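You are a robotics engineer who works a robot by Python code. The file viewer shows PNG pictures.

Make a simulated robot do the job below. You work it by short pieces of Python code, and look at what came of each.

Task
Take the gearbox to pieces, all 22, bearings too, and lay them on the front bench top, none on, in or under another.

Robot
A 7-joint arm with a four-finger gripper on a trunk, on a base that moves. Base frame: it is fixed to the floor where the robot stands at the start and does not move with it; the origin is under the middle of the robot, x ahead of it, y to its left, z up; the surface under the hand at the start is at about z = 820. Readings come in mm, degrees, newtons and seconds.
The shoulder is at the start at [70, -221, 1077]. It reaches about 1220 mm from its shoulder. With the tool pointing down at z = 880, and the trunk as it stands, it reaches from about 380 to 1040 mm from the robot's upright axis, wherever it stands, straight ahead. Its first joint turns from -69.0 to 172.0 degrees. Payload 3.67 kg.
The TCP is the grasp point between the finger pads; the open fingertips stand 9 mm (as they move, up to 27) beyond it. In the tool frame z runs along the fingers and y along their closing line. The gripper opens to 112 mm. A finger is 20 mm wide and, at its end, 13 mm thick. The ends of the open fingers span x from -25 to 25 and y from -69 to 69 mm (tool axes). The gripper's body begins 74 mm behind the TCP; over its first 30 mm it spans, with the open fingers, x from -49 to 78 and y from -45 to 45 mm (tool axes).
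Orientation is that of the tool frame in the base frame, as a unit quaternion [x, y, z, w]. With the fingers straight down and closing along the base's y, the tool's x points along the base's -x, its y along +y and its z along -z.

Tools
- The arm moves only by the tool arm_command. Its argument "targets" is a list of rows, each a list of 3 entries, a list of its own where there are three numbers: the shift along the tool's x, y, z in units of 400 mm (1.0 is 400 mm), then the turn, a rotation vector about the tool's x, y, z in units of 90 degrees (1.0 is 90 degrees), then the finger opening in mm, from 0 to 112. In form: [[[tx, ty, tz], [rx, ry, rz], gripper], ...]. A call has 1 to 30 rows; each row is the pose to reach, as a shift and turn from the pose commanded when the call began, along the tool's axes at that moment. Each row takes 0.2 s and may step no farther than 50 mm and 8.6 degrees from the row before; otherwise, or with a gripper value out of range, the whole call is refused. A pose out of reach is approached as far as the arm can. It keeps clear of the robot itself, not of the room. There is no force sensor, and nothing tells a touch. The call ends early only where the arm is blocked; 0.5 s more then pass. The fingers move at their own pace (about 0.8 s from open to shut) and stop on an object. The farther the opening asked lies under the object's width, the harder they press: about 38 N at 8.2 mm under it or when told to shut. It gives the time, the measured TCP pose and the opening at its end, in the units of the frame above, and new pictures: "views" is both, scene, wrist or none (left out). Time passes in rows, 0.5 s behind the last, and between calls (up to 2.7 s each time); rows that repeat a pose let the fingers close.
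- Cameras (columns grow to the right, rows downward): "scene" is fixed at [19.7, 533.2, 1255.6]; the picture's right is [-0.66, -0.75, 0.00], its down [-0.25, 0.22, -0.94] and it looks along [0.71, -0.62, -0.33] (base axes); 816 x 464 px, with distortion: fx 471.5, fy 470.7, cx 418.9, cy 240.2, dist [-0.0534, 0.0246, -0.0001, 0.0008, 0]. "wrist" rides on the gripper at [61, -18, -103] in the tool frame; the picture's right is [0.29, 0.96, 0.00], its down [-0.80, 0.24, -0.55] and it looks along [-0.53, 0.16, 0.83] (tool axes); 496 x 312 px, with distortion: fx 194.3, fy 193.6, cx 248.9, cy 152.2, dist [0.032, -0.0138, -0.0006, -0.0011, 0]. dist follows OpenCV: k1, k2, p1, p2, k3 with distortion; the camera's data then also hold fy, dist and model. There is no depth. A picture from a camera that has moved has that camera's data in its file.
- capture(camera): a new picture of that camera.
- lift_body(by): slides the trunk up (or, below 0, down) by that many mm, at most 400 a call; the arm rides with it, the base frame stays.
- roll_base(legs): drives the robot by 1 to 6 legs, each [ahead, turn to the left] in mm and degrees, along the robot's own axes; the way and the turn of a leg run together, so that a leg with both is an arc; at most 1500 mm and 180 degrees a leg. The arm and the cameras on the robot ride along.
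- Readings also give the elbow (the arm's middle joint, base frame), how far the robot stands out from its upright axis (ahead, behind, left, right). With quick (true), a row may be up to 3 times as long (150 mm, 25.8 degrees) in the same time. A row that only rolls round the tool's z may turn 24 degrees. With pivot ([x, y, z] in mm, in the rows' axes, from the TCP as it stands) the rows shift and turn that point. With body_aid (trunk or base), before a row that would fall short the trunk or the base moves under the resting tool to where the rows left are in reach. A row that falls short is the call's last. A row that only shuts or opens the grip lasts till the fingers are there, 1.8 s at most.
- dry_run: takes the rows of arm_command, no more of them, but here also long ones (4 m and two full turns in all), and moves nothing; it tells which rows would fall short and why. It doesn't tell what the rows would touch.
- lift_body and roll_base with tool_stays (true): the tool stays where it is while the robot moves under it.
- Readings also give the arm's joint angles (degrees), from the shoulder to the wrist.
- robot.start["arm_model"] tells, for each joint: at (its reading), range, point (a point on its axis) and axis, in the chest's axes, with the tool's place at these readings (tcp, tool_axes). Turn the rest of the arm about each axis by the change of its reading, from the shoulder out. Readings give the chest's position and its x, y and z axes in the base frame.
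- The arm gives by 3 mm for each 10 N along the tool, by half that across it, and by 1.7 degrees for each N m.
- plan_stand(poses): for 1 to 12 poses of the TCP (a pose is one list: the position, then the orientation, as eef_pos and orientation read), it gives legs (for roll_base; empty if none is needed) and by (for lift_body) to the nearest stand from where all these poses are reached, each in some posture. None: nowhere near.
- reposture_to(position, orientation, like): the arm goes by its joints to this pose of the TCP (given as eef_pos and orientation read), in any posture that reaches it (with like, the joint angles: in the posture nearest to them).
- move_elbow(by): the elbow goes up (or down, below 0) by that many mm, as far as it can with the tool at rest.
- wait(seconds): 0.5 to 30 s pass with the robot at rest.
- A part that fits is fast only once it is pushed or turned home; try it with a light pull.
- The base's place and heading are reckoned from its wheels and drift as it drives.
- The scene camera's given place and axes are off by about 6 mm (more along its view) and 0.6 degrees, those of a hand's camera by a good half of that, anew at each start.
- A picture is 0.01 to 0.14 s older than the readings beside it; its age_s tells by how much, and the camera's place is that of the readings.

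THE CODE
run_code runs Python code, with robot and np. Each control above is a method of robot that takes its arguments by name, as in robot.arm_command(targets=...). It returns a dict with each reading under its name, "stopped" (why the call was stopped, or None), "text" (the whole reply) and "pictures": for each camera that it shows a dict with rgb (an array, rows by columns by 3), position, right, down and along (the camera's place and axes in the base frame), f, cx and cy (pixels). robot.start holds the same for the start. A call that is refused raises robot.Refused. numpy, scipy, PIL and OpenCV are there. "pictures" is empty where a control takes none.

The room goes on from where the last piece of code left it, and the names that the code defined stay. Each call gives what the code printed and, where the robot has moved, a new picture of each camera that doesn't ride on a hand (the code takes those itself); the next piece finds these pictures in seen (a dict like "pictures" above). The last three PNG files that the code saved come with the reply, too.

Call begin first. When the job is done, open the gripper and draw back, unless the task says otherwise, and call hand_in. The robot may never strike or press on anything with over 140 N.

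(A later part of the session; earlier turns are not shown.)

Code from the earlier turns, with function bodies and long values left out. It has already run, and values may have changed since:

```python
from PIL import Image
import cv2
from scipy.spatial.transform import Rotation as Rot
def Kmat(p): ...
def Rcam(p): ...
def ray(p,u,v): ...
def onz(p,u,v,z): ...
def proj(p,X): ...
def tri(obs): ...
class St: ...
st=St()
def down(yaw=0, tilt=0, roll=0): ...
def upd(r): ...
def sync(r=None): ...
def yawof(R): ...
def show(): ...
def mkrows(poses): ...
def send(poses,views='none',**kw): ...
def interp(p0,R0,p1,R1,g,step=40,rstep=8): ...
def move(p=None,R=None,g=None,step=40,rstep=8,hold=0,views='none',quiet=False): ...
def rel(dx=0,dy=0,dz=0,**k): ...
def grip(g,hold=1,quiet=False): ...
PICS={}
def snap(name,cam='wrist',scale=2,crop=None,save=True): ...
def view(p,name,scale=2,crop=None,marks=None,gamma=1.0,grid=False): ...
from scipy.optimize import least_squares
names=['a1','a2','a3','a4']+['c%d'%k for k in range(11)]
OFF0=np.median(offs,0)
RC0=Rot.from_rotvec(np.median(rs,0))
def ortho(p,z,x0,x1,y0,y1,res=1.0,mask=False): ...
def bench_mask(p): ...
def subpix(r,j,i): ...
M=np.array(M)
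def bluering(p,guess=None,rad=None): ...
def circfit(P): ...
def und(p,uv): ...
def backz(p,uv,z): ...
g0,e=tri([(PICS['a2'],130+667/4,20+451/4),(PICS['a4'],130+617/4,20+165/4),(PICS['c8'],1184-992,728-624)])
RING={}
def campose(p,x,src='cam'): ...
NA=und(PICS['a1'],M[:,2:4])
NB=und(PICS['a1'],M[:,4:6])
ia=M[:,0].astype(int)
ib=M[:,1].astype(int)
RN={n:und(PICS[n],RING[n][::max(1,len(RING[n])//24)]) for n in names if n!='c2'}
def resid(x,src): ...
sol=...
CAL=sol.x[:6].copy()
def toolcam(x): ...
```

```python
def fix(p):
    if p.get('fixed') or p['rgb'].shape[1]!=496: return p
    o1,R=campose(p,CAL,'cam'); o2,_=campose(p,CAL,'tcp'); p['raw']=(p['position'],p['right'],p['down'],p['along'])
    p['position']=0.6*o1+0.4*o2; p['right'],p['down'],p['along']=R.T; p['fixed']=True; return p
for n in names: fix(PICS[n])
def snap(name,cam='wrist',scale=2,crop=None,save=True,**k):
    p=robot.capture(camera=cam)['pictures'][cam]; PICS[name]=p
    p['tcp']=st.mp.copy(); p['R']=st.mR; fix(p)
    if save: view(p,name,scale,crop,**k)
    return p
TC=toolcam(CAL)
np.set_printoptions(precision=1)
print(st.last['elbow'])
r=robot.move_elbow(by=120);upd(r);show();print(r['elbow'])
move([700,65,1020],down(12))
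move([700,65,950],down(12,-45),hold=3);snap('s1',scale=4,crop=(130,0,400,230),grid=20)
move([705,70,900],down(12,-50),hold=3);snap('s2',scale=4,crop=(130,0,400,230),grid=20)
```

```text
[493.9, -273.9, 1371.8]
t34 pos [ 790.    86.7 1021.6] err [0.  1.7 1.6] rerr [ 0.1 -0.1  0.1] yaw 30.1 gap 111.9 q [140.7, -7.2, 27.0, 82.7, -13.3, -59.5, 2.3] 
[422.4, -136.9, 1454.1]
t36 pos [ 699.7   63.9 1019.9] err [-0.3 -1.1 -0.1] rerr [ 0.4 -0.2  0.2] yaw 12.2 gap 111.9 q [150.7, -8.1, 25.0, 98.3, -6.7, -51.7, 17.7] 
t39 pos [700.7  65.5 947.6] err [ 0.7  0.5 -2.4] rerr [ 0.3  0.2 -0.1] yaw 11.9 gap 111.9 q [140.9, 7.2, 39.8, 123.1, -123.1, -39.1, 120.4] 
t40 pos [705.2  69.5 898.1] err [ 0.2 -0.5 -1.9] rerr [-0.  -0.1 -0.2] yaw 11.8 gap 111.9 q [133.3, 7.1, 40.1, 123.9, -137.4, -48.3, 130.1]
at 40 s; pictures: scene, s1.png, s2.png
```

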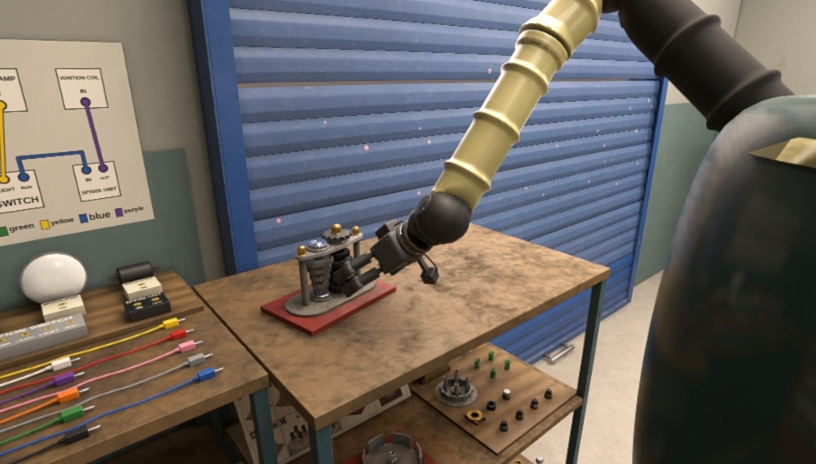

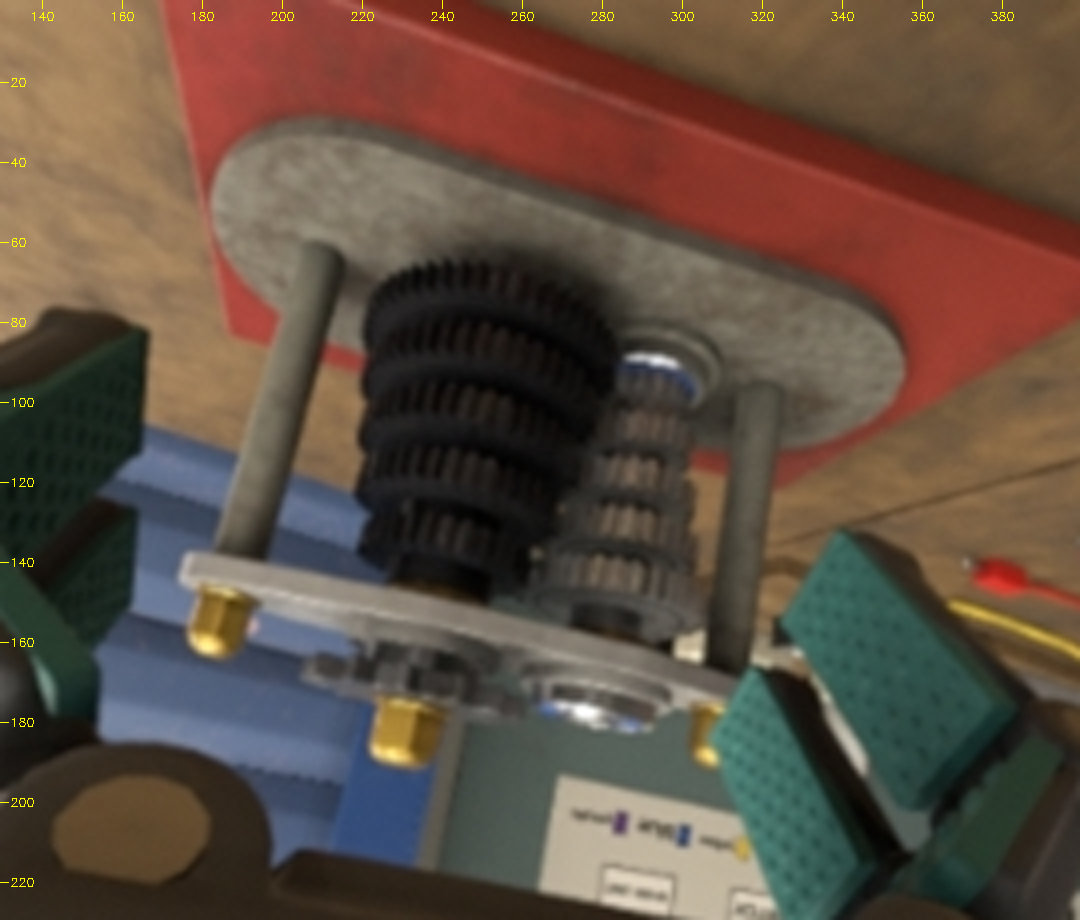

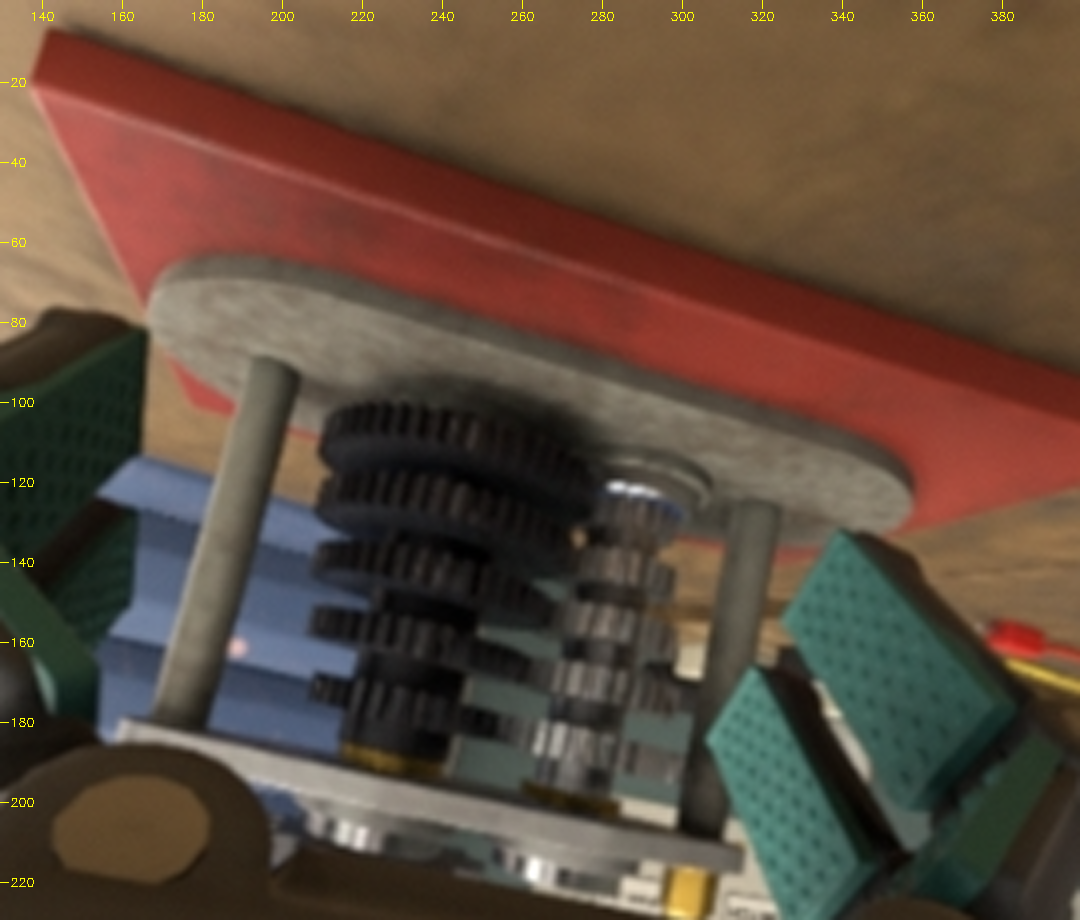

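```python
def remapP(p,P,shape):
    Xc=(P-p['position'])@Rcam(p); zc=np.maximum(Xc[:,2],1e-3); a=Xc[:,0]/zc;b=Xc[:,1]/zc; r2=a*a+b*b
    k1,k2,p1,p2,k3=p['dist']; f=1+k1*r2+k2*r2*r2
    u=(a*f+2*p1*a*b+p2*(r2+2*a*a))*p['f']+p['cx']; v=(b*f+p1*(r2+2*b*b)+2*p2*a*b)*p['fy']+p['cy']
    u[(r2>3)|(Xc[:,2]<1)]=-100
    return cv2.remap(p['rgb'],u.reshape(shape).astype(np.float32),v.reshape(shape).astype(np.float32),cv2.INTER_CUBIC)
def plane(p,o,eu,ev,ur,vr,s=5,step=10,gamma=1,lines=True):
    # u to the right from ur[0] to ur[1]; v downward from vr[0] to vr[1]
    us=np.linspace(ur[0],ur[1],int(abs(ur[1]-ur[0])*s)+1); vs=np.linspace(vr[0],vr[1],int(abs(vr[1]-vr[0])*s)+1)
    U,V=np.meshgrid(us,vs); P=np.array(o,float)+U.reshape(-1,1)*np.array(eu)+V.reshape(-1,1)*np.array(ev)
    im=remapP(p,P,U.shape)
    if gamma!=1: im=(255*(im/255.)**gamma).astype(np.uint8)
    im=np.ascontiguousarray(im); ov=im.copy()
    uu=np.arange(np.ceil(min(ur)/step)*step,max(ur),step); vv=np.arange(np.ceil(min(vr)/step)*step,max(vr),step)
    if lines:
        for u in uu: X=int(round(abs(u-ur[0])*s)); cv2.line(ov,(X,0),(X,im.shape[0]),(0,255,255),1)
        for v in vv: Y=int(round(abs(v-vr[0])*s)); cv2.line(ov,(0,Y),(im.shape[1],Y),(0,255,255),1)
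    im=cv2.addWeighted(im,.78,ov,.22,0)
    for u in uu: X=int(round(abs(u-ur[0])*s)); cv2.putText(im,'%d'%u,(X-12,12),0,0.38,(255,255,0),1)
    for v in vv: Y=int(round(abs(v-vr[0])*s)); cv2.putText(im,'%d'%v,(0,Y+4),0,0.38,(255,255,0),1)
    return im
def top(p,z,c,hx=40,hy=40,s=5,**k): return plane(p,[0,0,z],[0,1,0],[1,0,0],(c[1]+hy,c[1]-hy),(c[0]+hx,c[0]-hx),s,**k)
def save(im,n='o'): Image.fromarray(im).save(n+'.png')
save(np.vstack([np.hstack([top(PICS[n],948,(785,95),40,95,4) for n in ns]) for ns in (('a2','c8'),('c0','c4'),('c9','a4'))]))
```

```text
at 40 s; pictures: o.png
```

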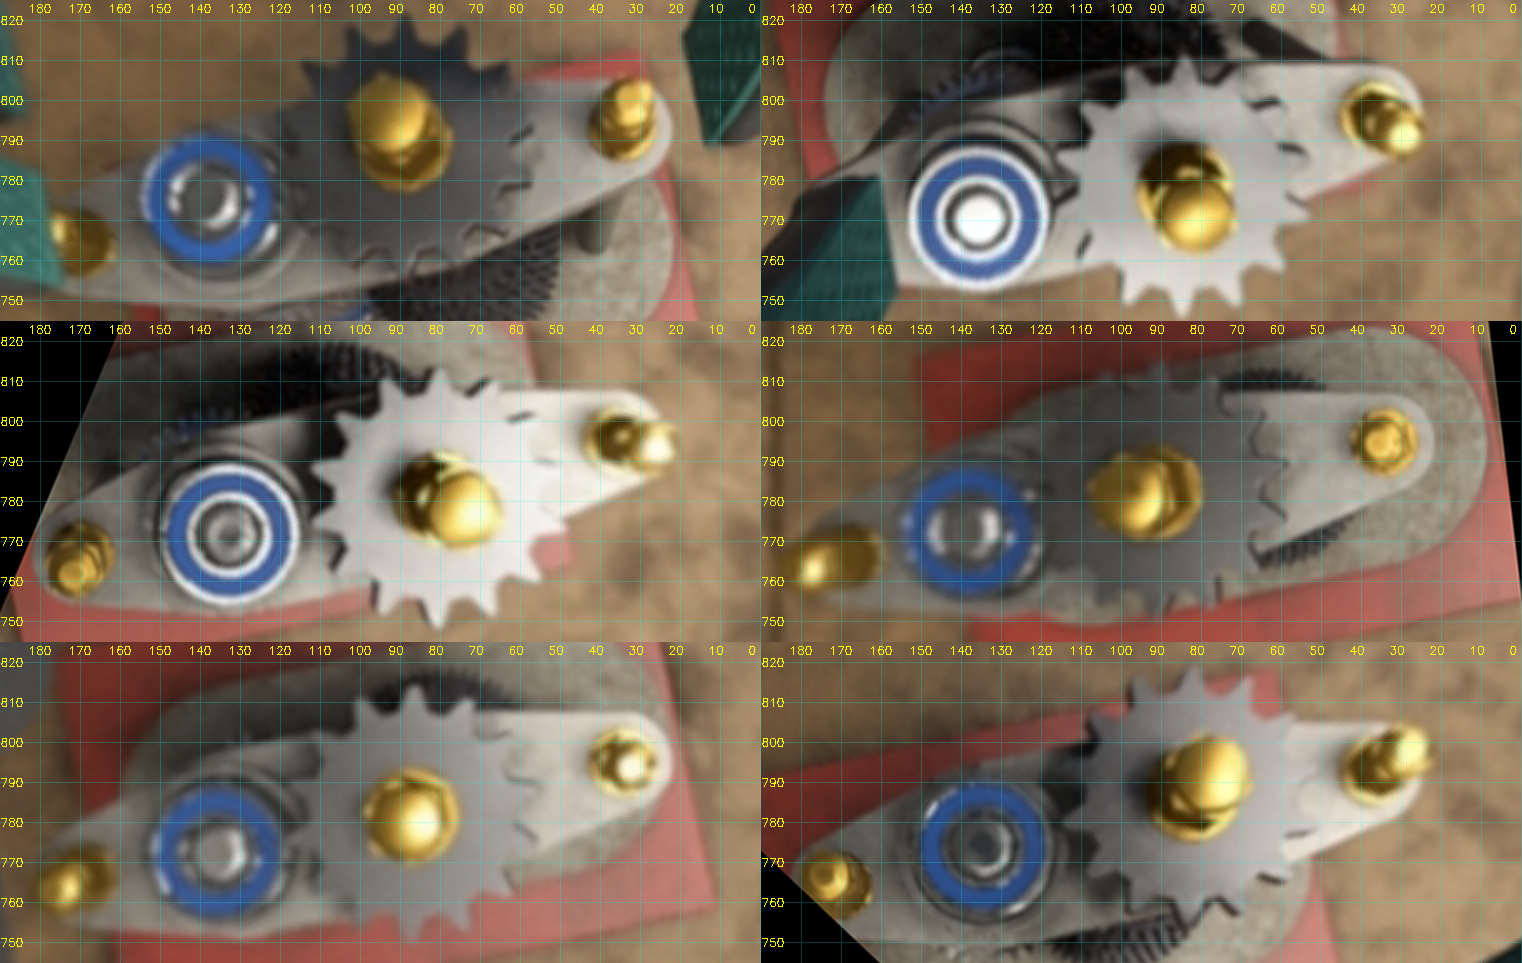

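```python
A=np.array([794.8,33.7]);B=np.array([765.5,170.0]);MS=np.array([773.4,134.3]);CS=np.array([783.7,85.5])
EU=np.array([-np.sin(np.radians(12.1)),np.cos(np.radians(12.1)),0]);EN=np.array([EU[1],-EU[0],0])
def side(p,ur=(100,-70),vr=(990,820),s=5,off=0,**k): return plane(p,np.r_[CS,0]+EN*off,EU,[0,0,1],ur,vr,s,**k)
save(side(PICS['s1'],s=6,gamma=.7),'o1');save(side(PICS['s2'],s=6,gamma=.7),'o2')
```

```text
at 40 s; pictures: o1.png, o2.png
```

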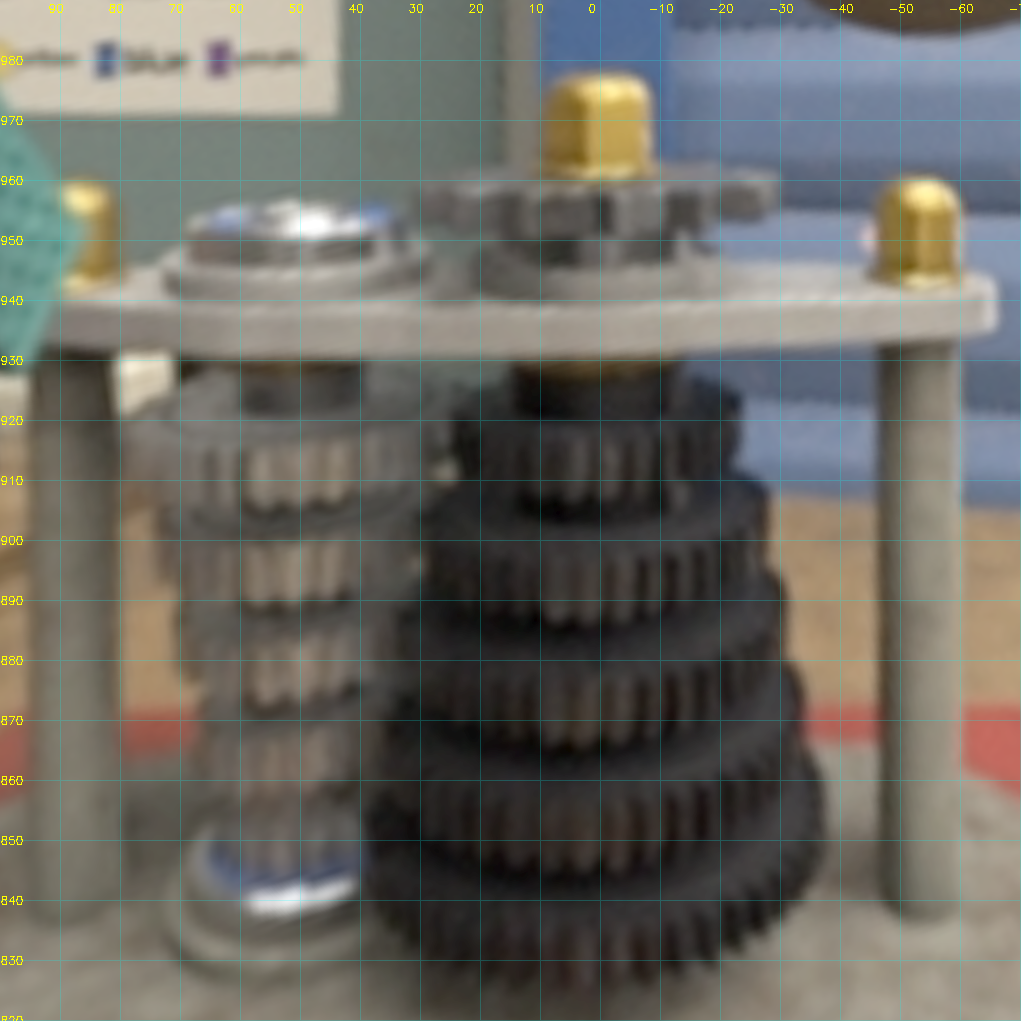

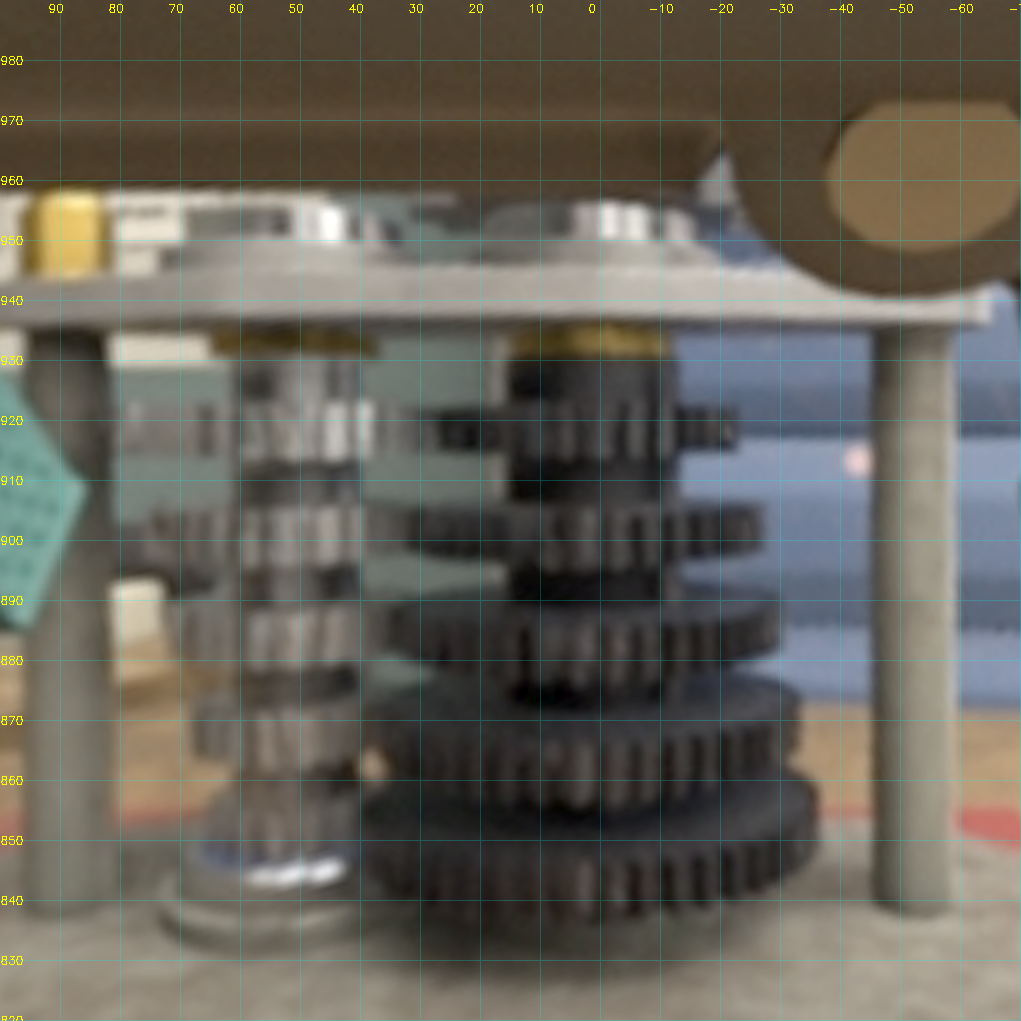

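```python
move([690,65,960],down(12,-45),quiet=True)
move([690,0,1020],down(12),hold=1)
for g in (90,70,50,35,20,0):
    grip(g,2);snap('g%d'%g,save=False)
ims=[view(PICS['g%d'%g],'tmp',3,(150,40,340,220),grid=20) for g in (90,70,50,35,20,0)]
save(np.vstack([np.hstack(ims[:3]),np.hstack(ims[3:])]))
import os; os.remove('tmp.png')
```

```text
t43 pos [ 690.3    0.6 1020.4] err [0.3 0.6 0.4] rerr [0.2 0.  0.1] yaw 12.1 gap 111.9 q [137.2, 18.2, 48.0, 103.2, -47.0, -64.0, 45.3] 
t44 pos [ 690.6    0.4 1020.2] err [0.6 0.4 0.2] rerr [0.2 0.  0.1] yaw 12.1 gap 90.0 q [137.1, 18.3, 48.0, 103.2, -47.0, -64.0, 45.3] 
t45 pos [ 690.     0.8 1020. ] err [0.  0.8 0. ] rerr [0.2 0.  0.1] yaw 12.1 gap 70.0 q [137.1, 18.3, 48.0, 103.3, -47.0, -63.9, 45.4] 
t46 pos [ 690.1    0.2 1019.9] err [ 0.1  0.2 -0.1] rerr [0.2 0.  0.1] yaw 12.1 gap 50.0 q [137.1, 18.3, 48.0, 103.3, -47.0, -63.9, 45.3] 
t47 pos [ 691.     0.3 1019.4] err [ 1.   0.3 -0.6] rerr [0.2 0.  0.1] yaw 12.1 gap 35.0 q [137.1, 18.3, 48.0, 103.2, -46.9, -64.0, 45.3] 
t48 pos [ 691.3    0.5 1019.2] err [ 1.3  0.5 -0.8] rerr [0.2 0.  0.1] yaw 12.1 gap 20.2 q [137.1, 18.3, 48.0, 103.2, -46.9, -64.0, 45.2] 
t49 pos [ 690.5    1.6 1019.3] err [ 0.5  1.6 -0.7] rerr [0.2 0.  0.1] yaw 12.1 gap 0.0 q [137.1, 18.3, 48.0, 103.2, -46.9, -63.9, 45.3]
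at 49 s; pictures: scene, o.png
```

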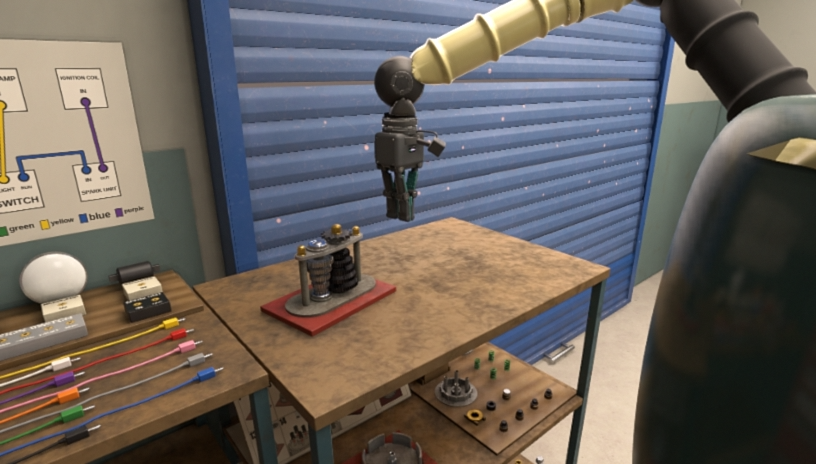

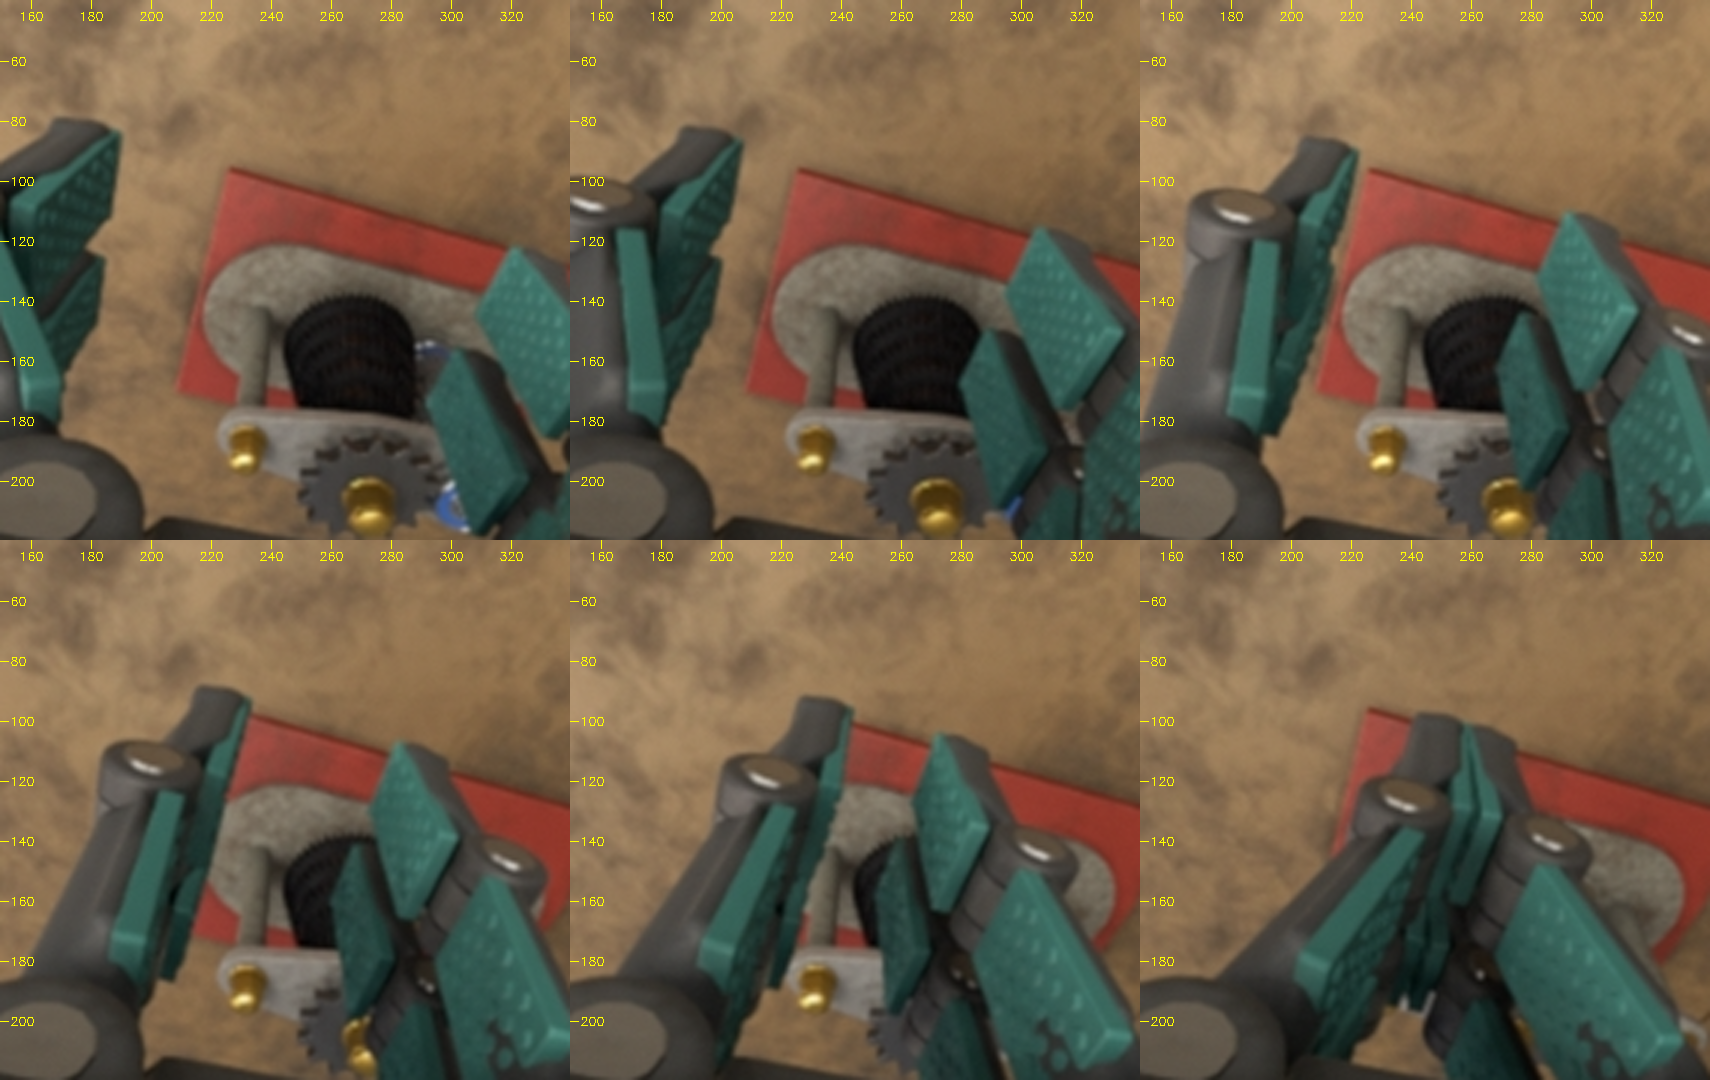

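```python
pts={90:[(120,133),(515,247)],70:[(743-570,140),(1039-570,228)],50:[(1359-1140,151),(1567-1140,213)],35:[(251,700-540),(398,743-540)],20:[(853-570,709-540),(939-570,734-540)],0:[(1467-1140,724-540)]*2}
for g,(l,r_) in pts.items():
    out=[]
    for (u,v),y in ((l,-g/2),(r_,g/2)):
        d=ray(TC,150+(u+.5)/3-.5,40+(v+.5)/3-.5);o=TC['position']; out.append(o+d*(24.7-o[0])/d[0])
    print(g,out)
```

```text
90 [array([ 24.7, -45. ,  15.4]), array([24.7, 45.9, 17.1])]
70 [array([ 24.7, -35.1,  21.2]), array([24.7, 35.3, 21.1])]
50 [array([ 24.7, -25.2,  23.1]), array([24.7, 25. , 23.1])]
35 [array([ 24.7, -17.9,  23.6]), array([24.7, 17.8, 24.2])]
20 [array([ 24.7, -10.4,  24. ]), array([24.7, 10.5, 24.5])]
0 [array([24.7,  0.1, 22.7]), array([24.7,  0.1, 22.7])]
at 49 s; pictures: none, as the robot has not moved
```

```python
def tip(g): return 27-(61.6-np.sqrt(61.6**2-(g/2-12.5)**2))
st.yaw=12.
def goyaw(yaw,p=None,g=None,step=40,rstep=8,hold=0,quiet=False):
    # tool down, continuous yaw
    p=st.p.copy() if p is None else np.array(p,float); g=st.g if g is None else g
    y0=st.yaw;p0=st.p.copy()
    n=int(max(1,np.ceil(np.linalg.norm(p-p0)/step-1e-6),np.ceil(abs(yaw-y0)/rstep-1e-6)))
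    ps=[(p0+(p-p0)*k/n,down(y0+(yaw-y0)*k/n),g) for k in range(1,n+1)]; ys=[y0+(yaw-y0)*k/n for k in range(1,n+1)]
    ps+=[ps[-1]]*hold; ys+=[yaw]*hold
    m=int(min(30,max(1,170//max(abs(yaw-y0)/n,1e-3))))
    for i in range(0,len(ps),m):
        try: send(ps[i:i+m])
        except RuntimeError:
            ym=yawof(st.mR); st.yaw=ym+360*np.round((ys[i]-ym)/360); raise
        st.yaw=ys[min(i+m,len(ps))-1]
    if not quiet: show()
grip(40,0)
r=robot.move_elbow(by=100);upd(r);print(r['elbow'])
goyaw(12,[*CS,1030]); goyaw(12,[*CS,1012],hold=2); snap('n1',scale=5,crop=(170,50,330,190))
rel(dz=0,hold=0)
goyaw(-100,rstep=20,hold=2); snap('n2',scale=5,crop=(170,50,330,190))
save(np.hstack([top(PICS[n],961,CS,35,35,8,step=5) for n in ('n1','n2')]))
```

```text
t50 pos [ 690.7    1.3 1019.1] err [ 0.7  1.3 -0.9] rerr [0.2 0.  0.1] yaw 12.1 gap 39.9 q [137.1, 18.3, 47.9, 103.2, -46.9, -63.9, 45.3] 
[329.2, -149.2, 1523.7]
t53 pos [ 783.8   86.4 1030.5] err [0.1 0.9 0.5] rerr [-0.5  0.2  0.2] yaw 12.2 gap 39.9 q [144.4, -13.1, 20.2, 83.1, -2.1, -59.5, 12.9] 
t54 pos [ 782.8   85.1 1012.7] err [-0.9 -0.4  0.7] rerr [-0.2 -0.  -0.1] yaw 11.9 gap 39.9 q [143.6, -13.2, 19.9, 84.0, -2.2, -57.7, 12.8] 
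t54 pos [ 782.9   85.  1012.5] err [-0.8 -0.5  0.5] rerr [-0.2 -0.  -0.1] yaw 11.9 gap 39.9 q [143.6, -13.2, 19.9, 84.0, -2.2, -57.7, 12.8] 
t56 pos [ 785.2   86.2 1012.8] err [1.5 0.7 0.8] rerr [0.  0.3 0.3] yaw -99.7 gap 39.9 q [143.4, -13.8, 19.1, 83.6, -0.7, -57.8, 123.6]
at 56 s; pictures: scene, n1.png, n2.png, o.png
```

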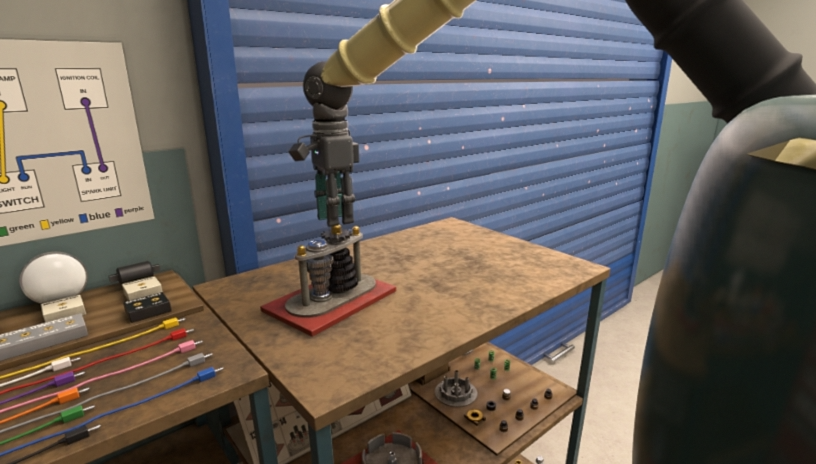

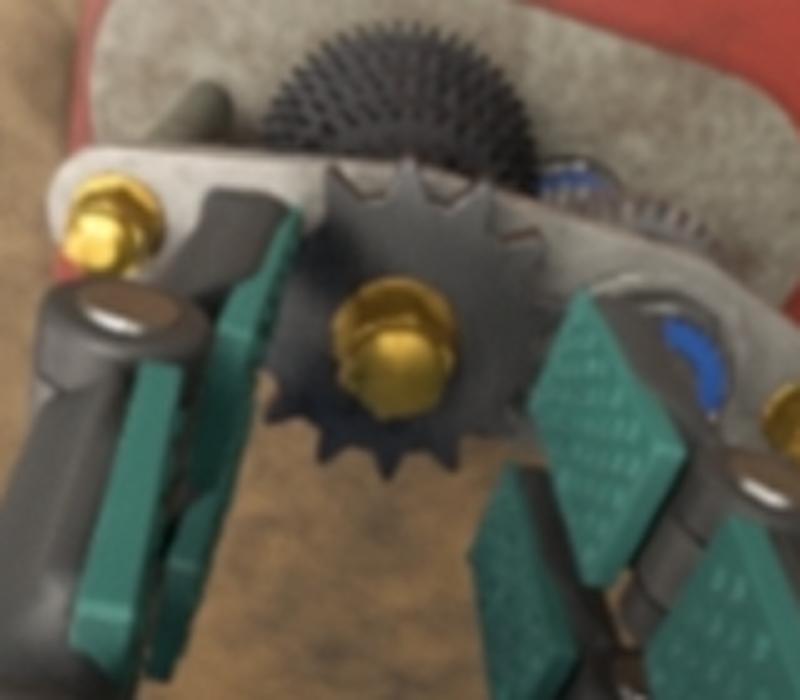

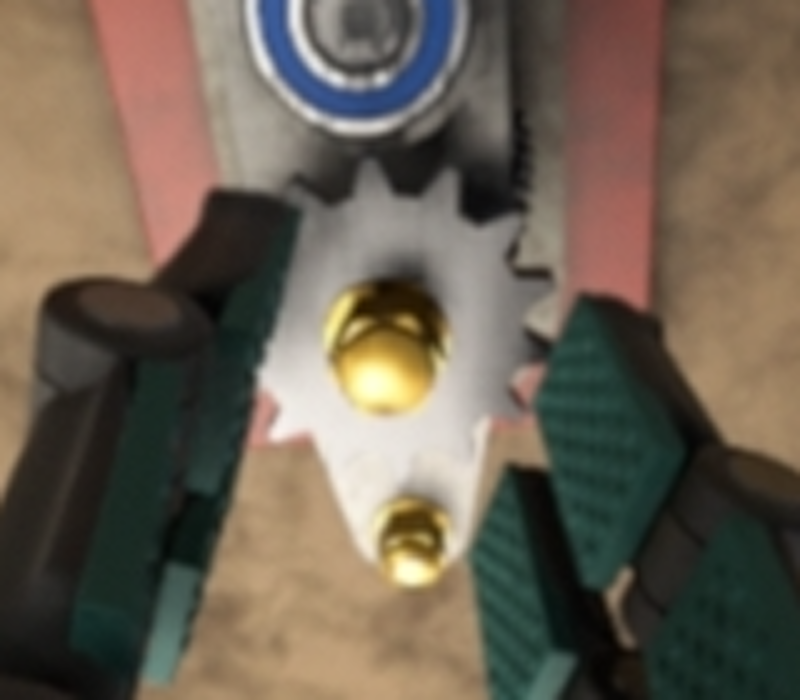

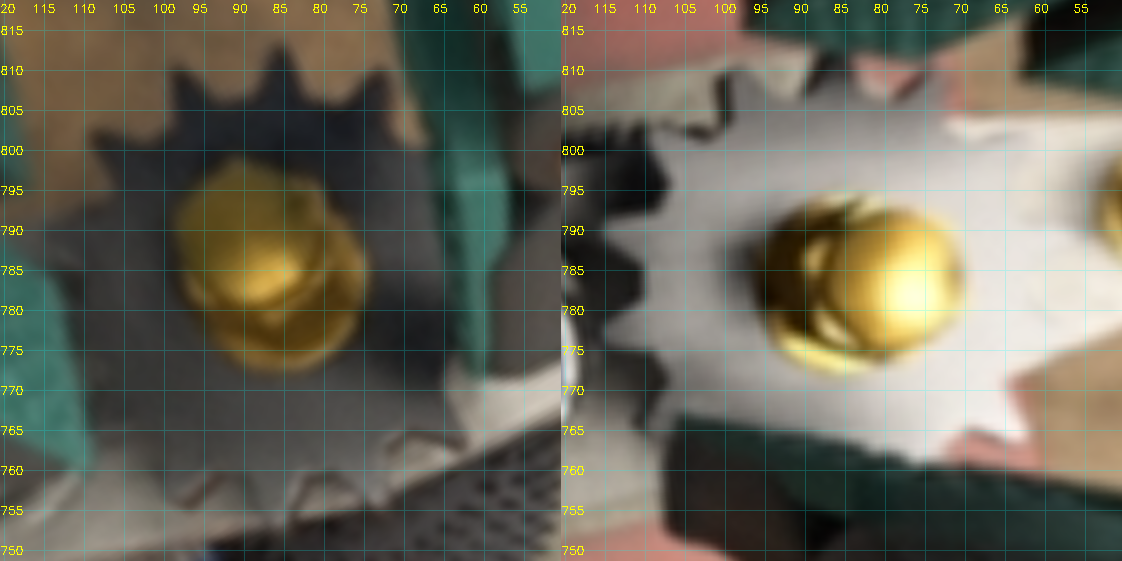

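```python
CS=np.array([783.6,85.3])
goyaw(-108,[*CS,1000],g=32,hold=1); goyaw(-108,[*CS,991],step=5,hold=1)
grip(0,2); snap('n3',scale=5,crop=(170,50,330,190))
goyaw(-48,rstep=6,hold=1); snap('n4',scale=5,crop=(170,50,330,190))
save(np.hstack([top(PICS[n],961,CS,40,40,7,step=5) for n in ('n3','n4')]))
```

```text
t57 pos [784.5  85.6 999.3] err [ 0.9  0.3 -0.7] rerr [ 0.1  0.2 -0.1] yaw -108.1 gap 31.8 q [142.7, -13.1, 20.0, 84.3, -2.4, -56.7, 132.9] 
t58 pos [783.2  86.4 991.1] err [-0.4  1.1  0.1] rerr [ 0.1  0.4 -0.1] yaw -108.1 gap 31.8 q [142.3, -13.4, 19.8, 84.6, -2.3, -55.9, 132.9] 
t58 pos [783.4  86.4 991. ] err [-0.2  1.1  0. ] rerr [ 0.1  0.4 -0.1] yaw -108.1 gap 14.9 q [142.2, -13.4, 19.8, 84.5, -2.3, -56.0, 132.9] 
t61 pos [783.4  86.4 991.2] err [-0.2  1.1  0.2] rerr [-0.   0.3  0.1] yaw -47.9 gap 14.9 q [137.8, -4.2, 31.2, 84.5, -20.8, -58.2, 85.9]
at 61 s; pictures: scene, n3.png, n4.png, o.png
```

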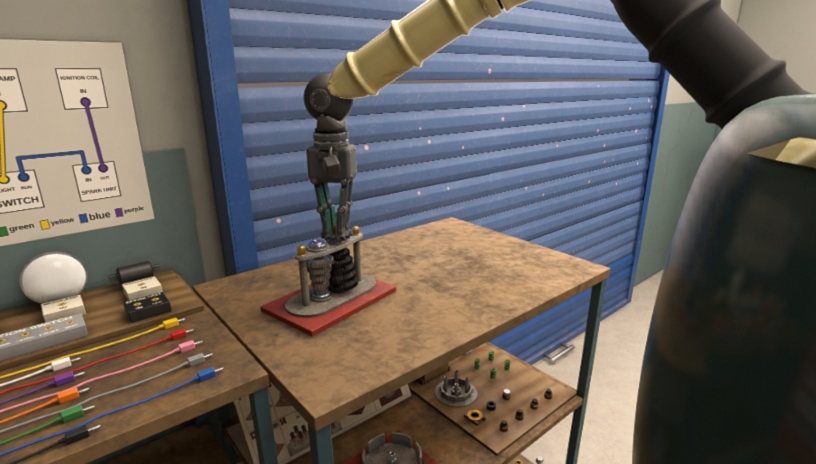

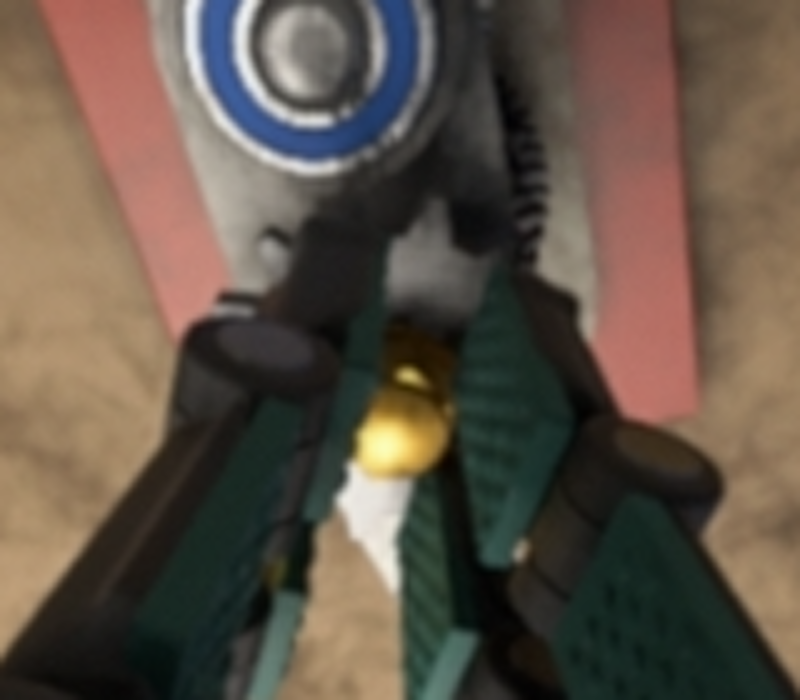

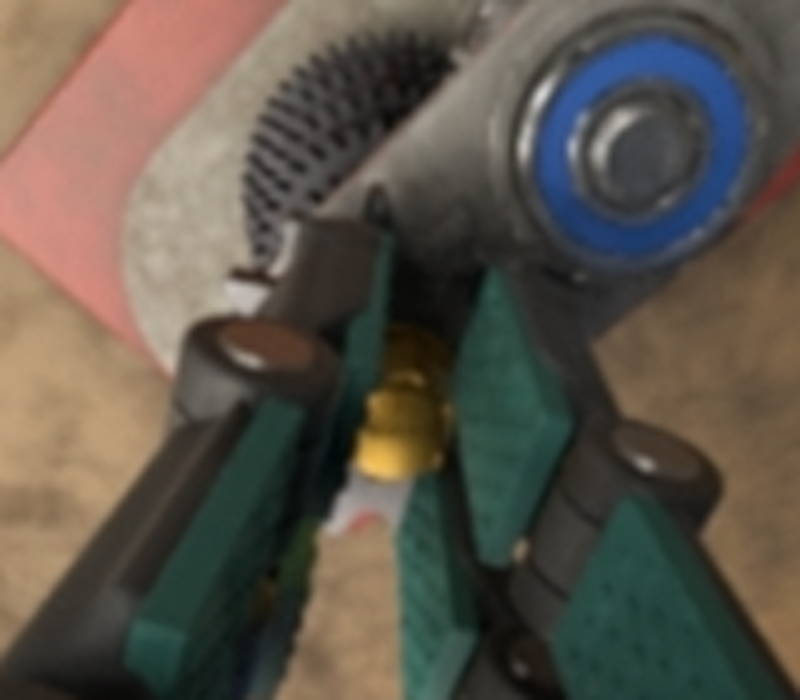

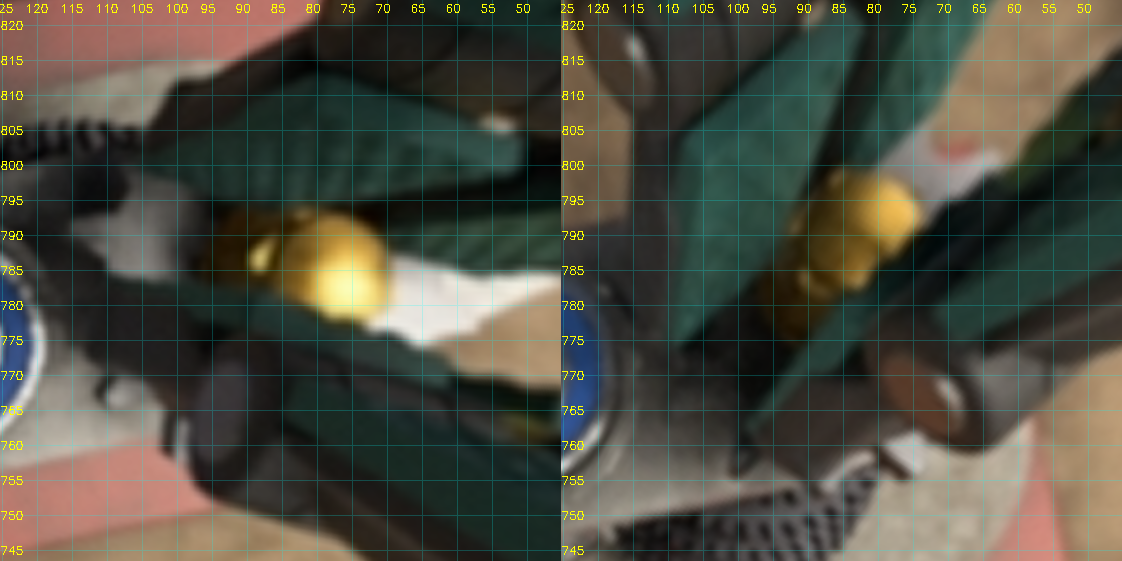

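```python
goyaw(192,[*CS,992.2],rstep=8,hold=1); snap('n5',scale=5,crop=(170,50,330,190))
def avgpos(n=4):
    ps=[]
    for i in range(n):
        send([(st.p,st.R,st.g)]); ps.append(st.mp)
    return np.mean(ps,0)
z0=avgpos(2); rel(dz=4,step=2,hold=2); print(z0,avgpos(2)); snap('n6',scale=5,crop=(170,50,330,190))
```

```text
t67 pos [782.8  85.8 992. ] err [-0.8  0.5 -0.2] rerr [-0.   0.1  0.3] yaw -167.7 gap 14.9 q [114.3, 15.1, 70.5, 84.6, -65.0, -80.6, -128.9] 
t69 pos [782.9  85.8 992.1] err [-0.7  0.5 -4.1] rerr [0.1 0.1 0.3] yaw -167.7 gap 14.9 q [114.0, 15.4, 71.2, 84.7, -65.5, -81.0, -128.6] 
[782.8  85.8 992. ] [782.8  85.8 992.1]
at 69 s; pictures: scene, n5.png, n6.png
```

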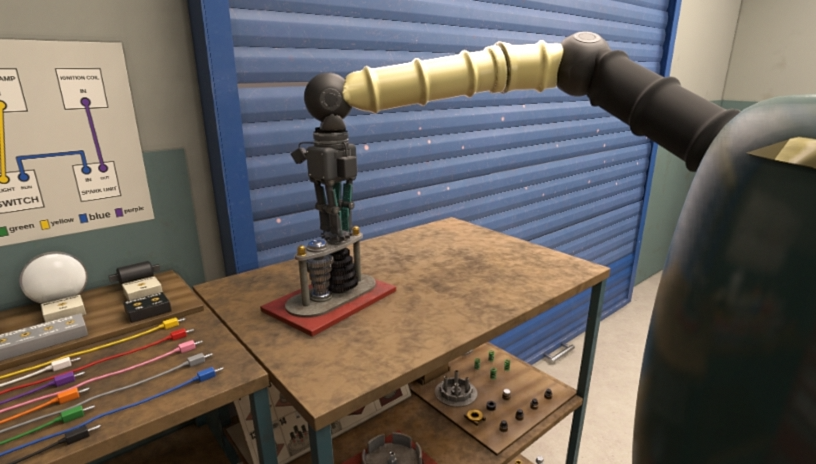

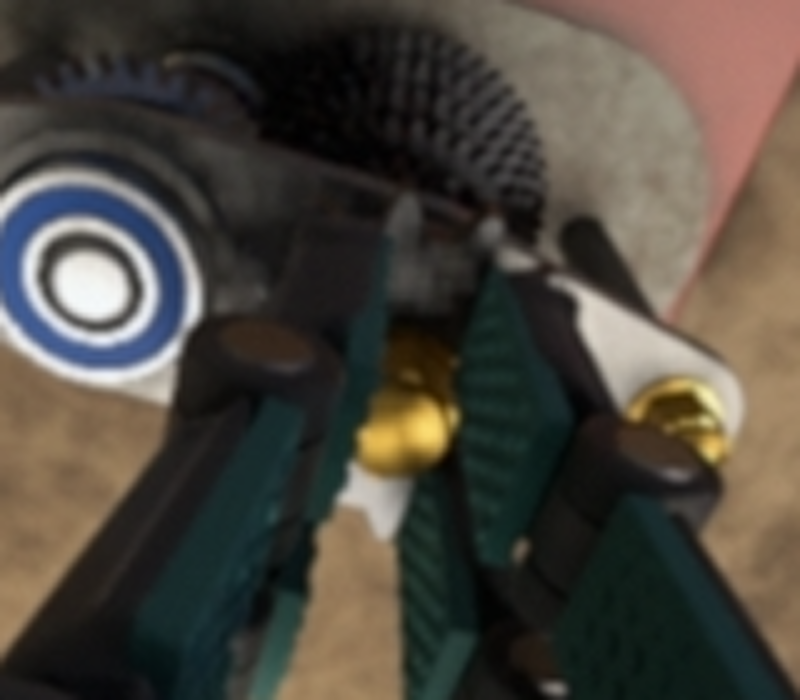

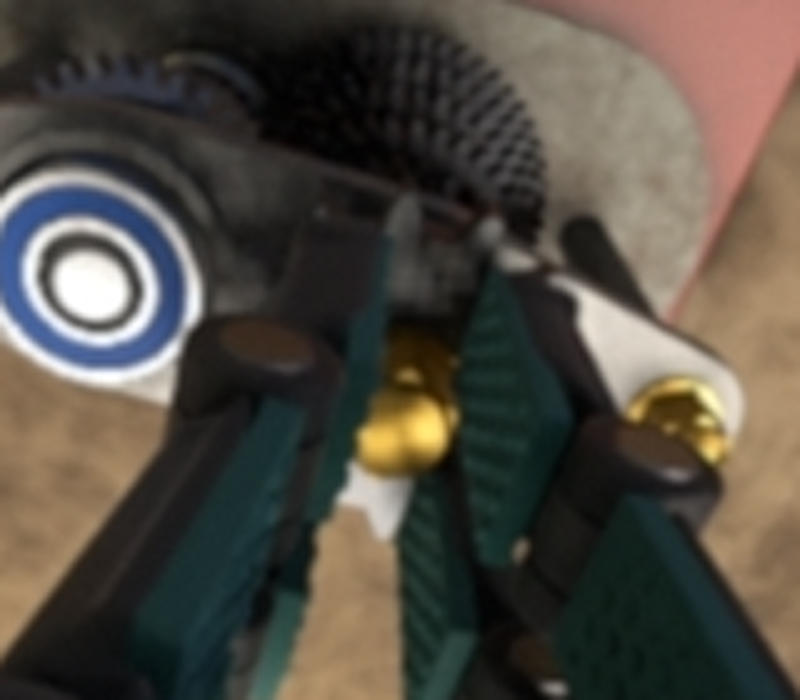

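```python
def stroke(c,z,gopen,y0=-108,y1=192,rise=1.2,gclose=0):
    # returns (free, z)
    goyaw(st.yaw,[*c,z],quiet=True)
    grip(gopen,1,quiet=True); goyaw(y0,rstep=22,hold=1,quiet=True); grip(gclose,1,quiet=True); g0=st.gap; za=st.mp[2]
    goyaw(y1,[*c,z+rise],rstep=8,hold=1,quiet=True); zb=st.mp[2]; g1=st.gap
    rel(dz=5,step=2.5,hold=1,quiet=True); zc=st.mp[2]
    print('gap %.1f %.1f %.1f z %.1f -> %.1f pull %.1f'%(g0,g1,st.gap,za,zb,zc),st.mp[:2]-c)
    return zc-zb>3, z+rise
z=992.2
for k in range(2):
    free,z=stroke(CS,z,32)
    if free: break
snap('n6',scale=5,crop=(170,50,330,190))
```

```text
gap 14.7 14.7 14.7 z 990.9 -> 993.3 pull 993.3 [0.5 0.7]
gap 14.7 14.7 14.7 z 993.4 -> 995.0 pull 995.0 [-0.8  0.5]
at 101 s; pictures: scene, n6.png
```

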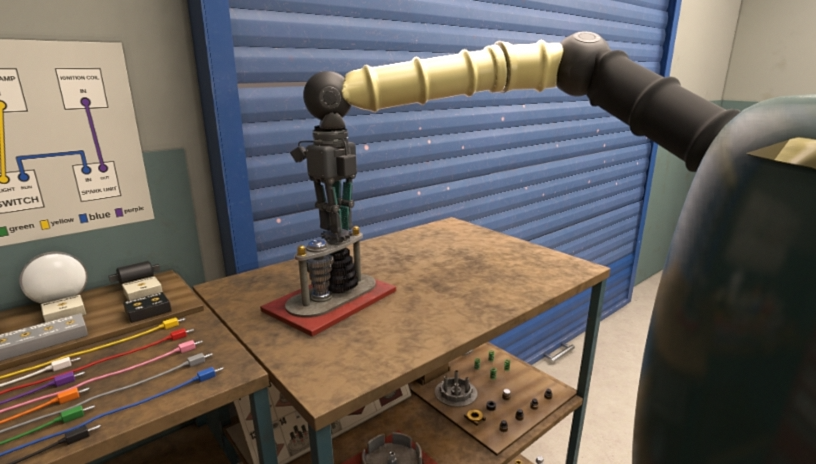

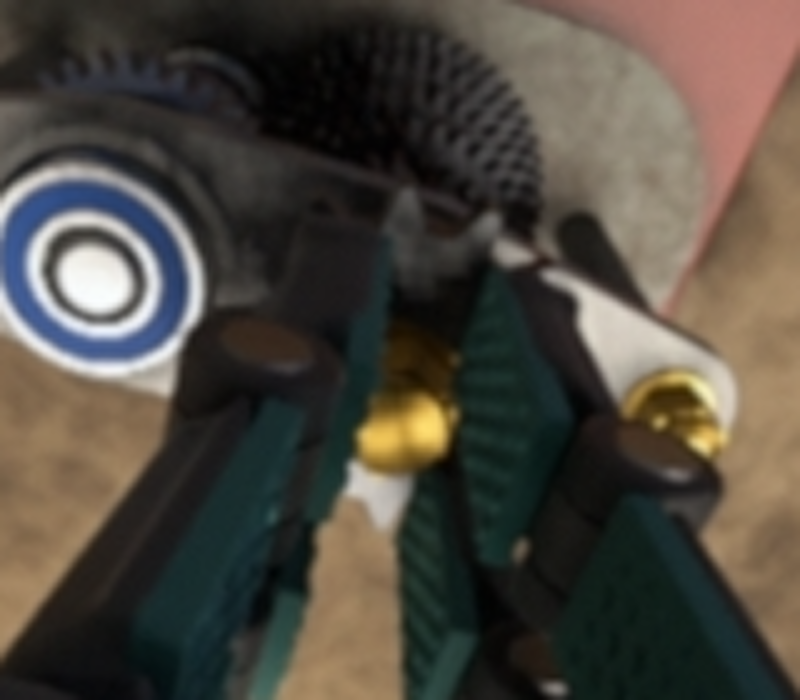

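```python
for k in range(4):
    free,z=stroke(CS,z,32)
    if free: break
print(free,z)
snap('n6',scale=5,crop=(170,50,330,190))
```

```text
gap 16.4 15.6 15.6 z 994.6 -> 996.7 pull 996.7 [0.1 0. ]
gap 16.9 16.9 16.9 z 996.1 -> 996.3 pull 1001.8 [ 1.3 -0.1]
True 997.0000000000002
at 132 s; pictures: scene, n6.png
```

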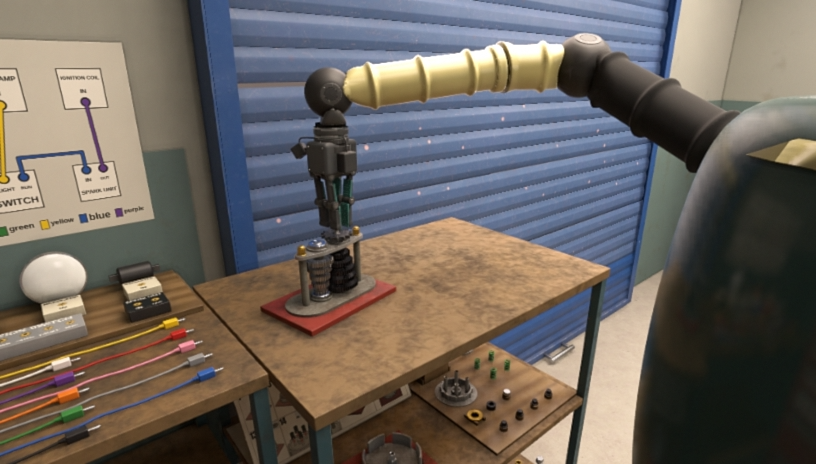

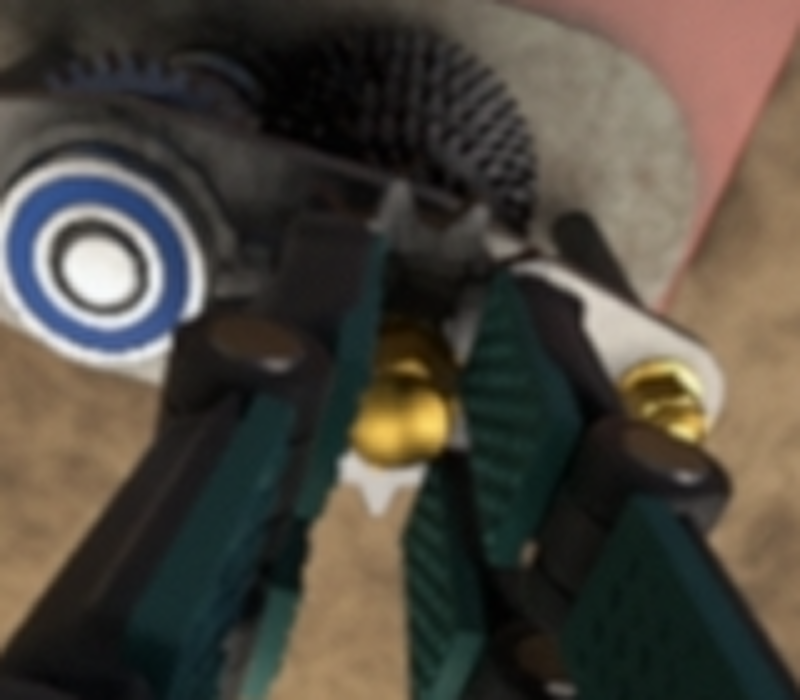

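```python
rel(dz=15,step=4,quiet=True); rel(dz=25,step=10,hold=1); snap('n6',scale=5,crop=(170,50,330,190))
goyaw(0,[560,-130,1030],rstep=8); goyaw(0,[560,-130,870],hold=2); snap('n7',scale=5,crop=(170,50,330,190))
```

```text
t134 pos [ 782.3   85.5 1040.5] err [-1.3  0.2 -1.5] rerr [0.3 0.  0.2] yaw -167.8 gap 16.9 q [115.8, 15.5, 73.8, 83.1, -64.2, -84.8, -129.2] 
t140 pos [ 558.5 -129.5 1030.9] err [-1.5  0.5  0.9] rerr [-0.1  0.  -0.1] yaw -0.1 gap 16.9 q [154.0, 30.2, 36.4, 125.0, -46.7, -59.2, 55.8] 
t142 pos [ 558.5 -129.2  870.3] err [-1.5  0.8  0.3] rerr [-0.1  0.1 -0.1] yaw -0.1 gap 16.9 q [142.7, 23.6, 28.7, 129.1, -60.2, -41.2, 64.8]
at 142 s; pictures: scene, n6.png, n7.png
```

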